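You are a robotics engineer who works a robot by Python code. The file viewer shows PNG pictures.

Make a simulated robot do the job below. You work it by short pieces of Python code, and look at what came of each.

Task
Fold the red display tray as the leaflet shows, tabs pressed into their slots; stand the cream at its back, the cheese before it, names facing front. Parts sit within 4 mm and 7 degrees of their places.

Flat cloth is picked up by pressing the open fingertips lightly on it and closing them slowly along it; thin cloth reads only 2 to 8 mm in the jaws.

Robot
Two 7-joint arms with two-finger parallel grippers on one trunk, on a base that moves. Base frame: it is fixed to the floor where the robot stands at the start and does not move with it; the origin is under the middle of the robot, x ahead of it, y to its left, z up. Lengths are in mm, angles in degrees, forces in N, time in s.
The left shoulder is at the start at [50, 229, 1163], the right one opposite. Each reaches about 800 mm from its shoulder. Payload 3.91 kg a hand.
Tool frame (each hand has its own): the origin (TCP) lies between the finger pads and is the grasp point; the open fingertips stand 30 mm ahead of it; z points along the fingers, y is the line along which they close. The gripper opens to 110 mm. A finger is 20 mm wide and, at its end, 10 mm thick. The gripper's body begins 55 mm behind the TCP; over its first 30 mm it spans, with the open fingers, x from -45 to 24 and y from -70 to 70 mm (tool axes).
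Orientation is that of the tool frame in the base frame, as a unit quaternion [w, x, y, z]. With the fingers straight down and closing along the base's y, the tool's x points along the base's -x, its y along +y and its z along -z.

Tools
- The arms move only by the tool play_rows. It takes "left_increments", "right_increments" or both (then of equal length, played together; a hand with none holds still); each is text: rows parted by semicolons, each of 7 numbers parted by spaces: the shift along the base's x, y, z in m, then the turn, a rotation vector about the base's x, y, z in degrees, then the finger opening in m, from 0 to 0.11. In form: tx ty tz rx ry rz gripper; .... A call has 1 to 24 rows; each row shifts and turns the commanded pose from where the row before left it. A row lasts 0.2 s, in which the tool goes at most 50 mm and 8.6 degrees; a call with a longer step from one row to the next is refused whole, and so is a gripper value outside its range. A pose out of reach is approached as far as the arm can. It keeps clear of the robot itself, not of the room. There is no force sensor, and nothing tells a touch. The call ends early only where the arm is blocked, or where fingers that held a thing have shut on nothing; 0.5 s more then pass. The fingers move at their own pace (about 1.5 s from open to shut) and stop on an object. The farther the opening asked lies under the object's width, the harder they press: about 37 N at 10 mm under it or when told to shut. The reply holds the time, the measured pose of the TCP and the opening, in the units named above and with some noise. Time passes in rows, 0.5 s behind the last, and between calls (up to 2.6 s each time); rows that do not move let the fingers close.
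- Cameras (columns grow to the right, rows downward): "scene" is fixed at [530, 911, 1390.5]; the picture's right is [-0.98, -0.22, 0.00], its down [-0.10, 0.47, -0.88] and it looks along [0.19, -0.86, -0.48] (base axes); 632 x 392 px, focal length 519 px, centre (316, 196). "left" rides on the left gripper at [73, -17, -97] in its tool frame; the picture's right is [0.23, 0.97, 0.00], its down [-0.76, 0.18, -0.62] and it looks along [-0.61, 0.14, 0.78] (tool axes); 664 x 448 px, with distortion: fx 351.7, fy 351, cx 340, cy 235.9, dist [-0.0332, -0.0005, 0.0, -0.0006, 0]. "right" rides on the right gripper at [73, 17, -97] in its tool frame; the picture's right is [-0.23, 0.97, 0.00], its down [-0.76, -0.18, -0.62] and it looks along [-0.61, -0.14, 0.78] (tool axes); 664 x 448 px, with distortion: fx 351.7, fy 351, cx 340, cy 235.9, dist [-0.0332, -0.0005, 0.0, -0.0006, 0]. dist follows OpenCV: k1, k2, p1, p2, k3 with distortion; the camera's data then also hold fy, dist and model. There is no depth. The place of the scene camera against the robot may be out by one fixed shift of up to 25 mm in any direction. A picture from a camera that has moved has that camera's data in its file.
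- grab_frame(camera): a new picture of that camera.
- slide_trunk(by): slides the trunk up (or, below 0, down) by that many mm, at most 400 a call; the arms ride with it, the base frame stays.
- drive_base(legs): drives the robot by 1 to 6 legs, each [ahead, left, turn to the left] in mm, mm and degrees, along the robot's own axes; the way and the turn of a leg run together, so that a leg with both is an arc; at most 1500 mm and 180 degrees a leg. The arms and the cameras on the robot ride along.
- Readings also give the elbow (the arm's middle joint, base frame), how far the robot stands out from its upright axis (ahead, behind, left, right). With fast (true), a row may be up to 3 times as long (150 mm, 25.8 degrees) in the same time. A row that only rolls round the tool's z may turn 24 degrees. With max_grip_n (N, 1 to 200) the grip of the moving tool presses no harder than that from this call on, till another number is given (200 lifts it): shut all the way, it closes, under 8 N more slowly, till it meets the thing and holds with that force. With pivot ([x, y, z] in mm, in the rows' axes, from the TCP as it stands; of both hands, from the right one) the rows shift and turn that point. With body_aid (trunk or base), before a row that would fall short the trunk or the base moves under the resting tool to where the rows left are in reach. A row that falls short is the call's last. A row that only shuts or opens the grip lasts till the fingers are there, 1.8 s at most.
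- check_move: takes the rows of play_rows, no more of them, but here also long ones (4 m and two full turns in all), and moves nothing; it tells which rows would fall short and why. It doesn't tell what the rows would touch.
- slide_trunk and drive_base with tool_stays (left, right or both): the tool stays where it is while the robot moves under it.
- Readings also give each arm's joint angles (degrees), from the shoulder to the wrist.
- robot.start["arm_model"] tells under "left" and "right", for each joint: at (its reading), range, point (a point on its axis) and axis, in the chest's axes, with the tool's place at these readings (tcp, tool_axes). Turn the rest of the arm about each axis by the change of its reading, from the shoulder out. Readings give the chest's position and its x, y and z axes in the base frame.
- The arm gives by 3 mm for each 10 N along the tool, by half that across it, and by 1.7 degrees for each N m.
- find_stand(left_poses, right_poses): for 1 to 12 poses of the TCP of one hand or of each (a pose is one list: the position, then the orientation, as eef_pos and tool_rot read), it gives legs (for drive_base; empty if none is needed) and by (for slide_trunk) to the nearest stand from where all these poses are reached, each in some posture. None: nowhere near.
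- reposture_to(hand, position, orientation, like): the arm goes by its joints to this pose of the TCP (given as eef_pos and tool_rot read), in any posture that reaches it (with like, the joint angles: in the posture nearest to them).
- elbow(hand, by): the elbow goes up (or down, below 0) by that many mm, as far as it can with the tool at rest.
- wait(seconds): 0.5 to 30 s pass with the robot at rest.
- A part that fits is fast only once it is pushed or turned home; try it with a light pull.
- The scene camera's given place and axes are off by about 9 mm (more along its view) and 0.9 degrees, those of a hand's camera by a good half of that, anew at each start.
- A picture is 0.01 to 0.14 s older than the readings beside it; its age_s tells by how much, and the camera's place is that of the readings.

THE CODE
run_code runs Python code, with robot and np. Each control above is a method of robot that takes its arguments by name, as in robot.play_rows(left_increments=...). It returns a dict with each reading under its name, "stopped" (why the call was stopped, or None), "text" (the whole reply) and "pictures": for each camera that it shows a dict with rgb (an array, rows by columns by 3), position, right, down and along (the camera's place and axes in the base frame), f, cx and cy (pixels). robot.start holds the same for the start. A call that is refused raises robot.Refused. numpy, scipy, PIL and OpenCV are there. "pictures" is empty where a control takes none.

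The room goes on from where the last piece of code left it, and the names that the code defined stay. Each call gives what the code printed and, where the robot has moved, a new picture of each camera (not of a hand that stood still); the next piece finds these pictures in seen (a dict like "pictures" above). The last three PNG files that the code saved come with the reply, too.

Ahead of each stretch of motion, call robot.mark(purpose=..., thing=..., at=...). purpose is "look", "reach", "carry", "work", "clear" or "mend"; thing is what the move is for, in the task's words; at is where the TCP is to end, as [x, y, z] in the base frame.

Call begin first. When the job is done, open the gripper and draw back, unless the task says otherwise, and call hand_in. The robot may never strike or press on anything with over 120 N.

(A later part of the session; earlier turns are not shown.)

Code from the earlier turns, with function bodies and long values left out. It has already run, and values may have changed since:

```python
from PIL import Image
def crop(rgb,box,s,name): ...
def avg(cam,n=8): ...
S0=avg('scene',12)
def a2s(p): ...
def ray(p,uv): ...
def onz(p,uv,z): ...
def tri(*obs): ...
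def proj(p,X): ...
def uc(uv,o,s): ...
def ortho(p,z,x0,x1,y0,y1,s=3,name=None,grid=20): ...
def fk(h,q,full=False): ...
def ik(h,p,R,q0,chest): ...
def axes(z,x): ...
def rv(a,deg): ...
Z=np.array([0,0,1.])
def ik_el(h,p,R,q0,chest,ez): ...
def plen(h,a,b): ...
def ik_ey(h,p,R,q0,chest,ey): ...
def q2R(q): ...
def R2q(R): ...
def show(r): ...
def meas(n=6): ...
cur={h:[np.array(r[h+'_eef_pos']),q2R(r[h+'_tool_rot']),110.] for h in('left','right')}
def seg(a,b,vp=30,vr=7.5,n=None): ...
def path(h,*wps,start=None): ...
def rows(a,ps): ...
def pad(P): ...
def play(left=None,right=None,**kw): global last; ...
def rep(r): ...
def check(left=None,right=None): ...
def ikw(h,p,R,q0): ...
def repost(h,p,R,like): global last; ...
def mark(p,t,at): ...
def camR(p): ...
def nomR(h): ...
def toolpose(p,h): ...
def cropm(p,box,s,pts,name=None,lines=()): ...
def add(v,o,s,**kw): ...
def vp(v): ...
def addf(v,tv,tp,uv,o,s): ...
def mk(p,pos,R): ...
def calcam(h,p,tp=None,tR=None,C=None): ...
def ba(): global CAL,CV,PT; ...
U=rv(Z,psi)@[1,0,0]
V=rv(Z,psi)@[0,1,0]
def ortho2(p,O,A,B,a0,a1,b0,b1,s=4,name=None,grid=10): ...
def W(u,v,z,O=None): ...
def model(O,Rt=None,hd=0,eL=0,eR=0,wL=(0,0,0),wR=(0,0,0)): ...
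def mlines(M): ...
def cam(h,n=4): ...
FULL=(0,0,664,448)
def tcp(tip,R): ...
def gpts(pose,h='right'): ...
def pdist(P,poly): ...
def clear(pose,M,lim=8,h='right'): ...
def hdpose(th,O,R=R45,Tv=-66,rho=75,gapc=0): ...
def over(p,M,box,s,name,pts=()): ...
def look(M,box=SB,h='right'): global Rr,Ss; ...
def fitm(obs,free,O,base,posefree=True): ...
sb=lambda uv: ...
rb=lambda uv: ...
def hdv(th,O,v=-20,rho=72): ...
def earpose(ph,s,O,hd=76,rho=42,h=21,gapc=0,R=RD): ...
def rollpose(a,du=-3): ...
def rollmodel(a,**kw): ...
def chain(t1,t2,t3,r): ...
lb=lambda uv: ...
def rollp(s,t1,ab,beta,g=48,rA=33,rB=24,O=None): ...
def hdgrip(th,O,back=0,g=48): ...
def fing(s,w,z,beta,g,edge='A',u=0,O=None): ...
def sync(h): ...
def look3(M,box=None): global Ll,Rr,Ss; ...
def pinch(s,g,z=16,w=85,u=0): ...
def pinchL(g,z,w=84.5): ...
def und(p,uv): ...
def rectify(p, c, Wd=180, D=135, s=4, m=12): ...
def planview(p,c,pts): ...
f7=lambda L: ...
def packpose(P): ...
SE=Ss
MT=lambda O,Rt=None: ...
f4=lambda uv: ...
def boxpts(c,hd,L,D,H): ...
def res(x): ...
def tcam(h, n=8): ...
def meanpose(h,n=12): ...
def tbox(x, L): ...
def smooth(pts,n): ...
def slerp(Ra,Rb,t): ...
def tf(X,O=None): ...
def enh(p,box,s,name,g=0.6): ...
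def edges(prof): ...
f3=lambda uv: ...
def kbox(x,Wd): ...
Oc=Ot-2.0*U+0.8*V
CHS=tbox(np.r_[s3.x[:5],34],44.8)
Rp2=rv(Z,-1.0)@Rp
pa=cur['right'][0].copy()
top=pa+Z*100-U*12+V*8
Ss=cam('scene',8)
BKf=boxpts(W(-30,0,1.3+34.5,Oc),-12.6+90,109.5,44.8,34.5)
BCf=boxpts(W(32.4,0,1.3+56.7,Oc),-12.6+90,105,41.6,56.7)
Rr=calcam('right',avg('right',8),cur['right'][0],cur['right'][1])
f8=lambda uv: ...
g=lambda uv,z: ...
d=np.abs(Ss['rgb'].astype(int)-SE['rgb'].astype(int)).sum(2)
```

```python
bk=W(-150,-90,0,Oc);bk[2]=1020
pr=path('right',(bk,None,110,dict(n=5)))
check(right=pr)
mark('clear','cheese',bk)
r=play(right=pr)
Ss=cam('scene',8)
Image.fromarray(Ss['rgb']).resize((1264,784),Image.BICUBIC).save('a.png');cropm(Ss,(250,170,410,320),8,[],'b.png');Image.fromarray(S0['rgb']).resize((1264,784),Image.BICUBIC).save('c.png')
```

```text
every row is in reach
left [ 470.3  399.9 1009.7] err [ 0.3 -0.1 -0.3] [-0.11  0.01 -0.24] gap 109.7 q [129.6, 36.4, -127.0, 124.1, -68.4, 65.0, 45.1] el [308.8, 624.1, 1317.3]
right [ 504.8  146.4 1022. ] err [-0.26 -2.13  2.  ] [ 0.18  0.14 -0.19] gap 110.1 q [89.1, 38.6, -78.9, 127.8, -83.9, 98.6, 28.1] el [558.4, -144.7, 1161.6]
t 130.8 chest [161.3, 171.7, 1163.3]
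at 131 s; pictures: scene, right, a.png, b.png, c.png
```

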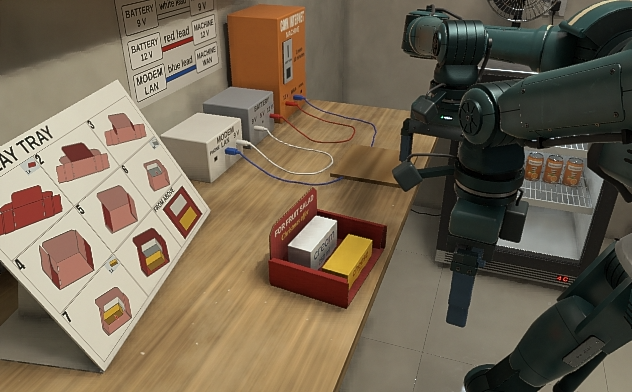

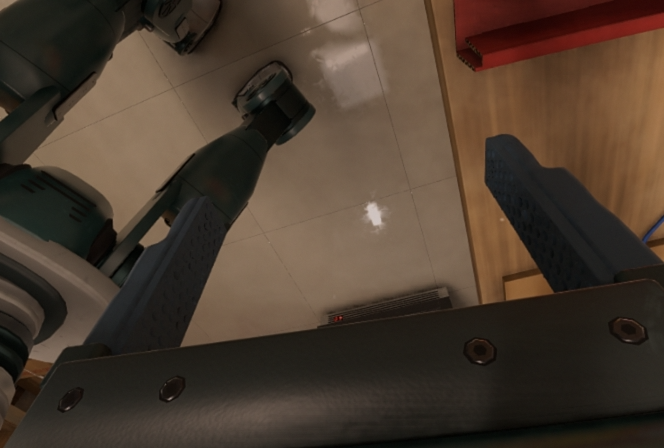

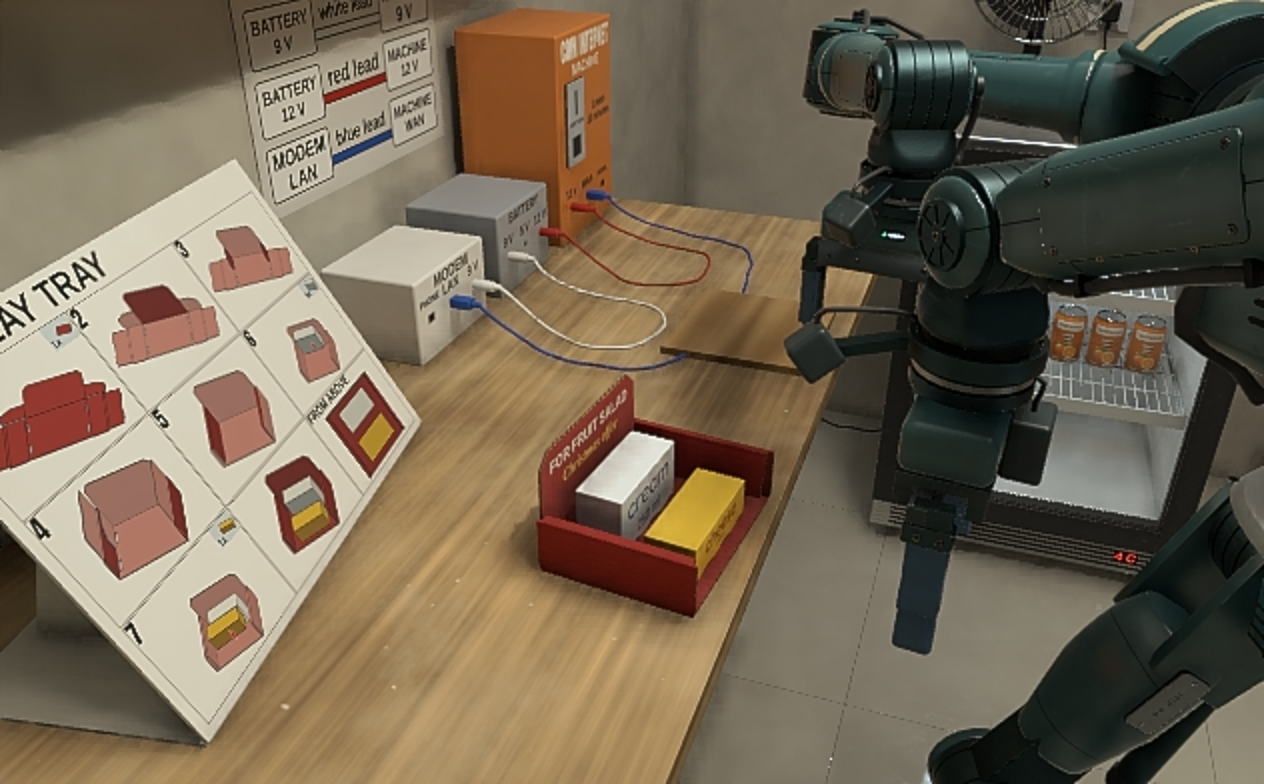

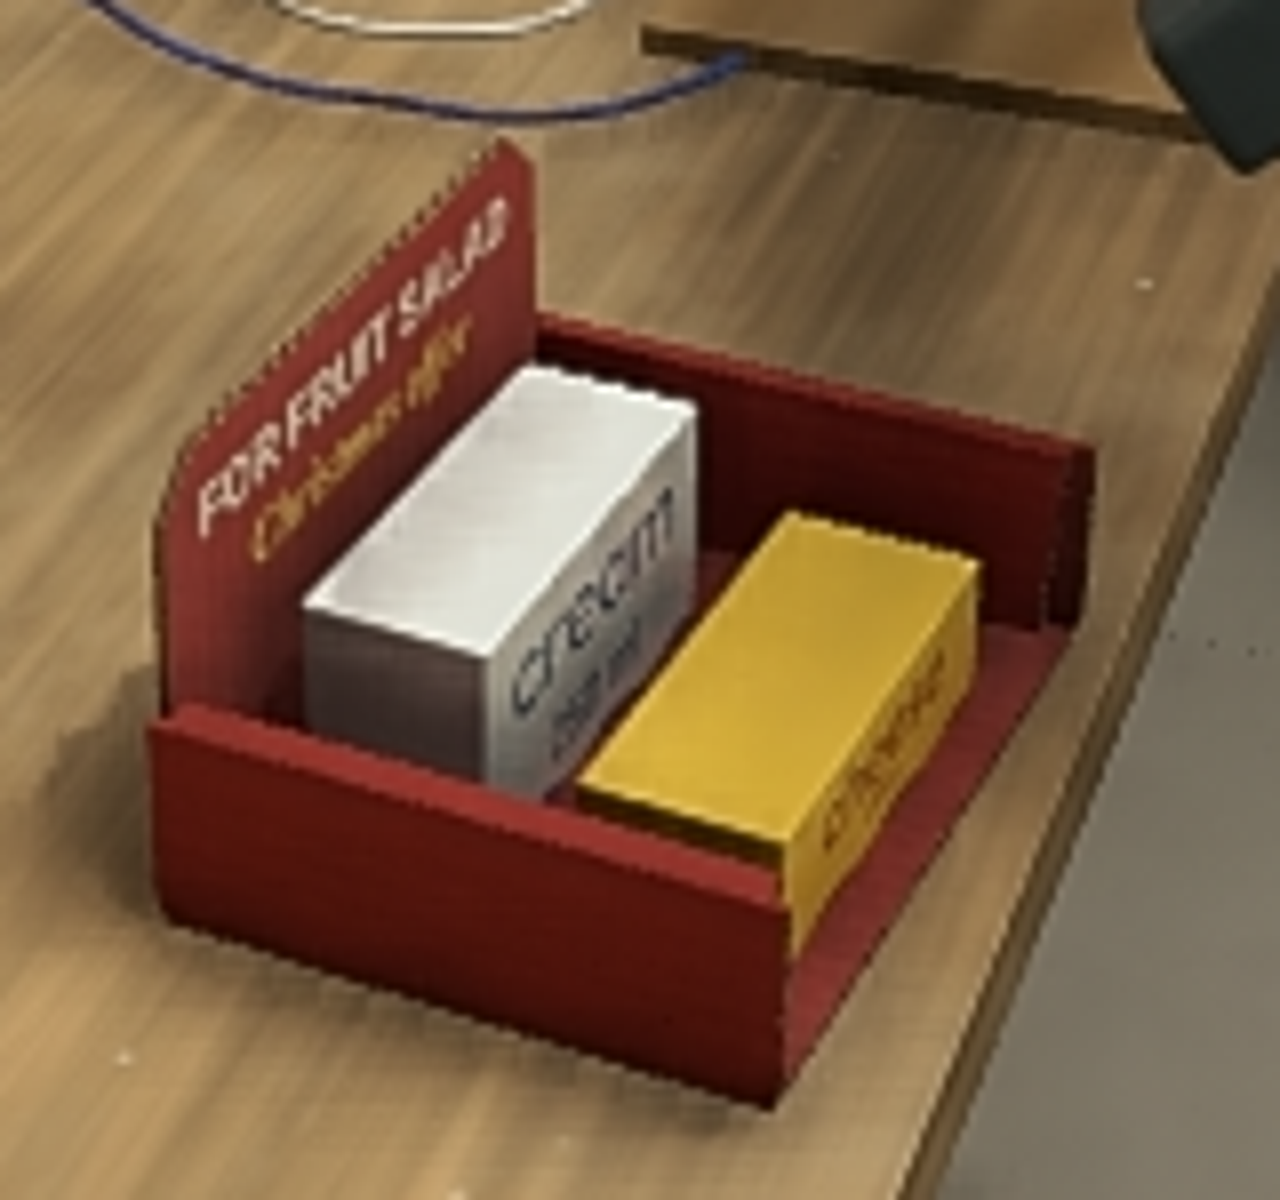

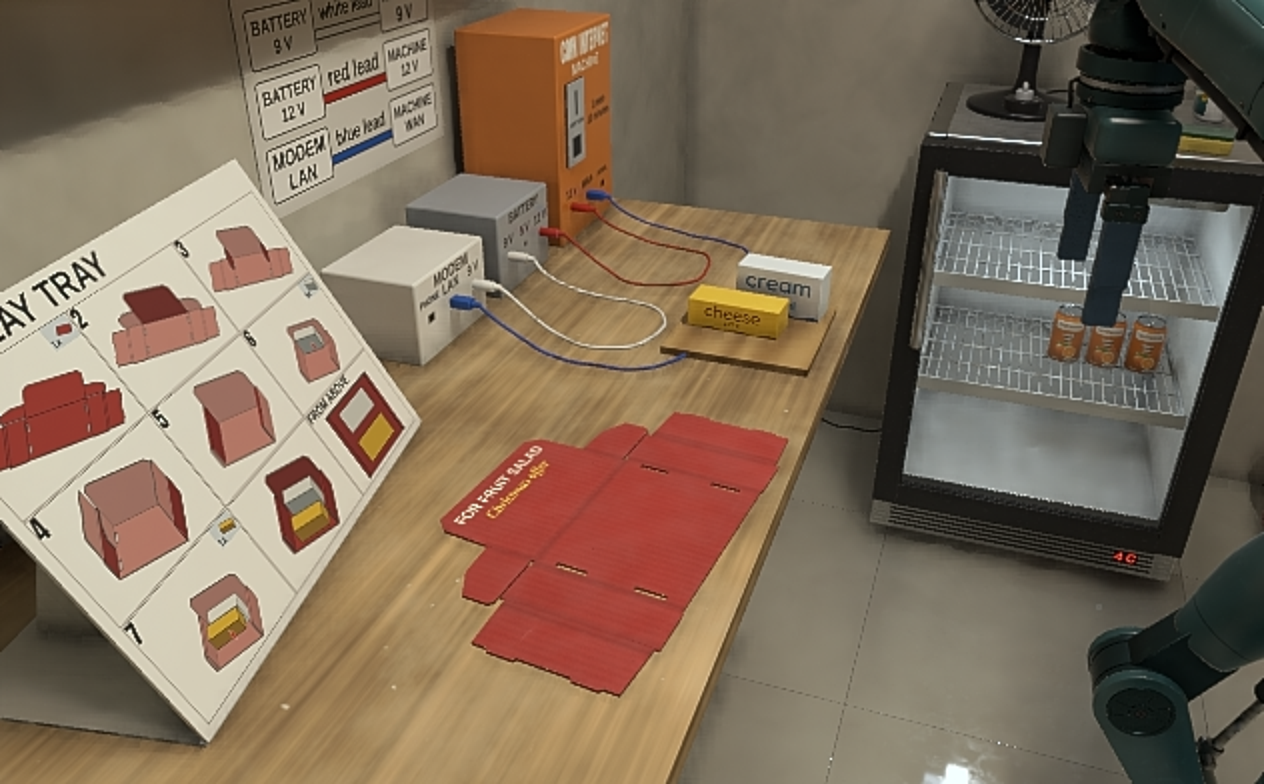

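Request:
hand_in()

```text
Handed in.
```

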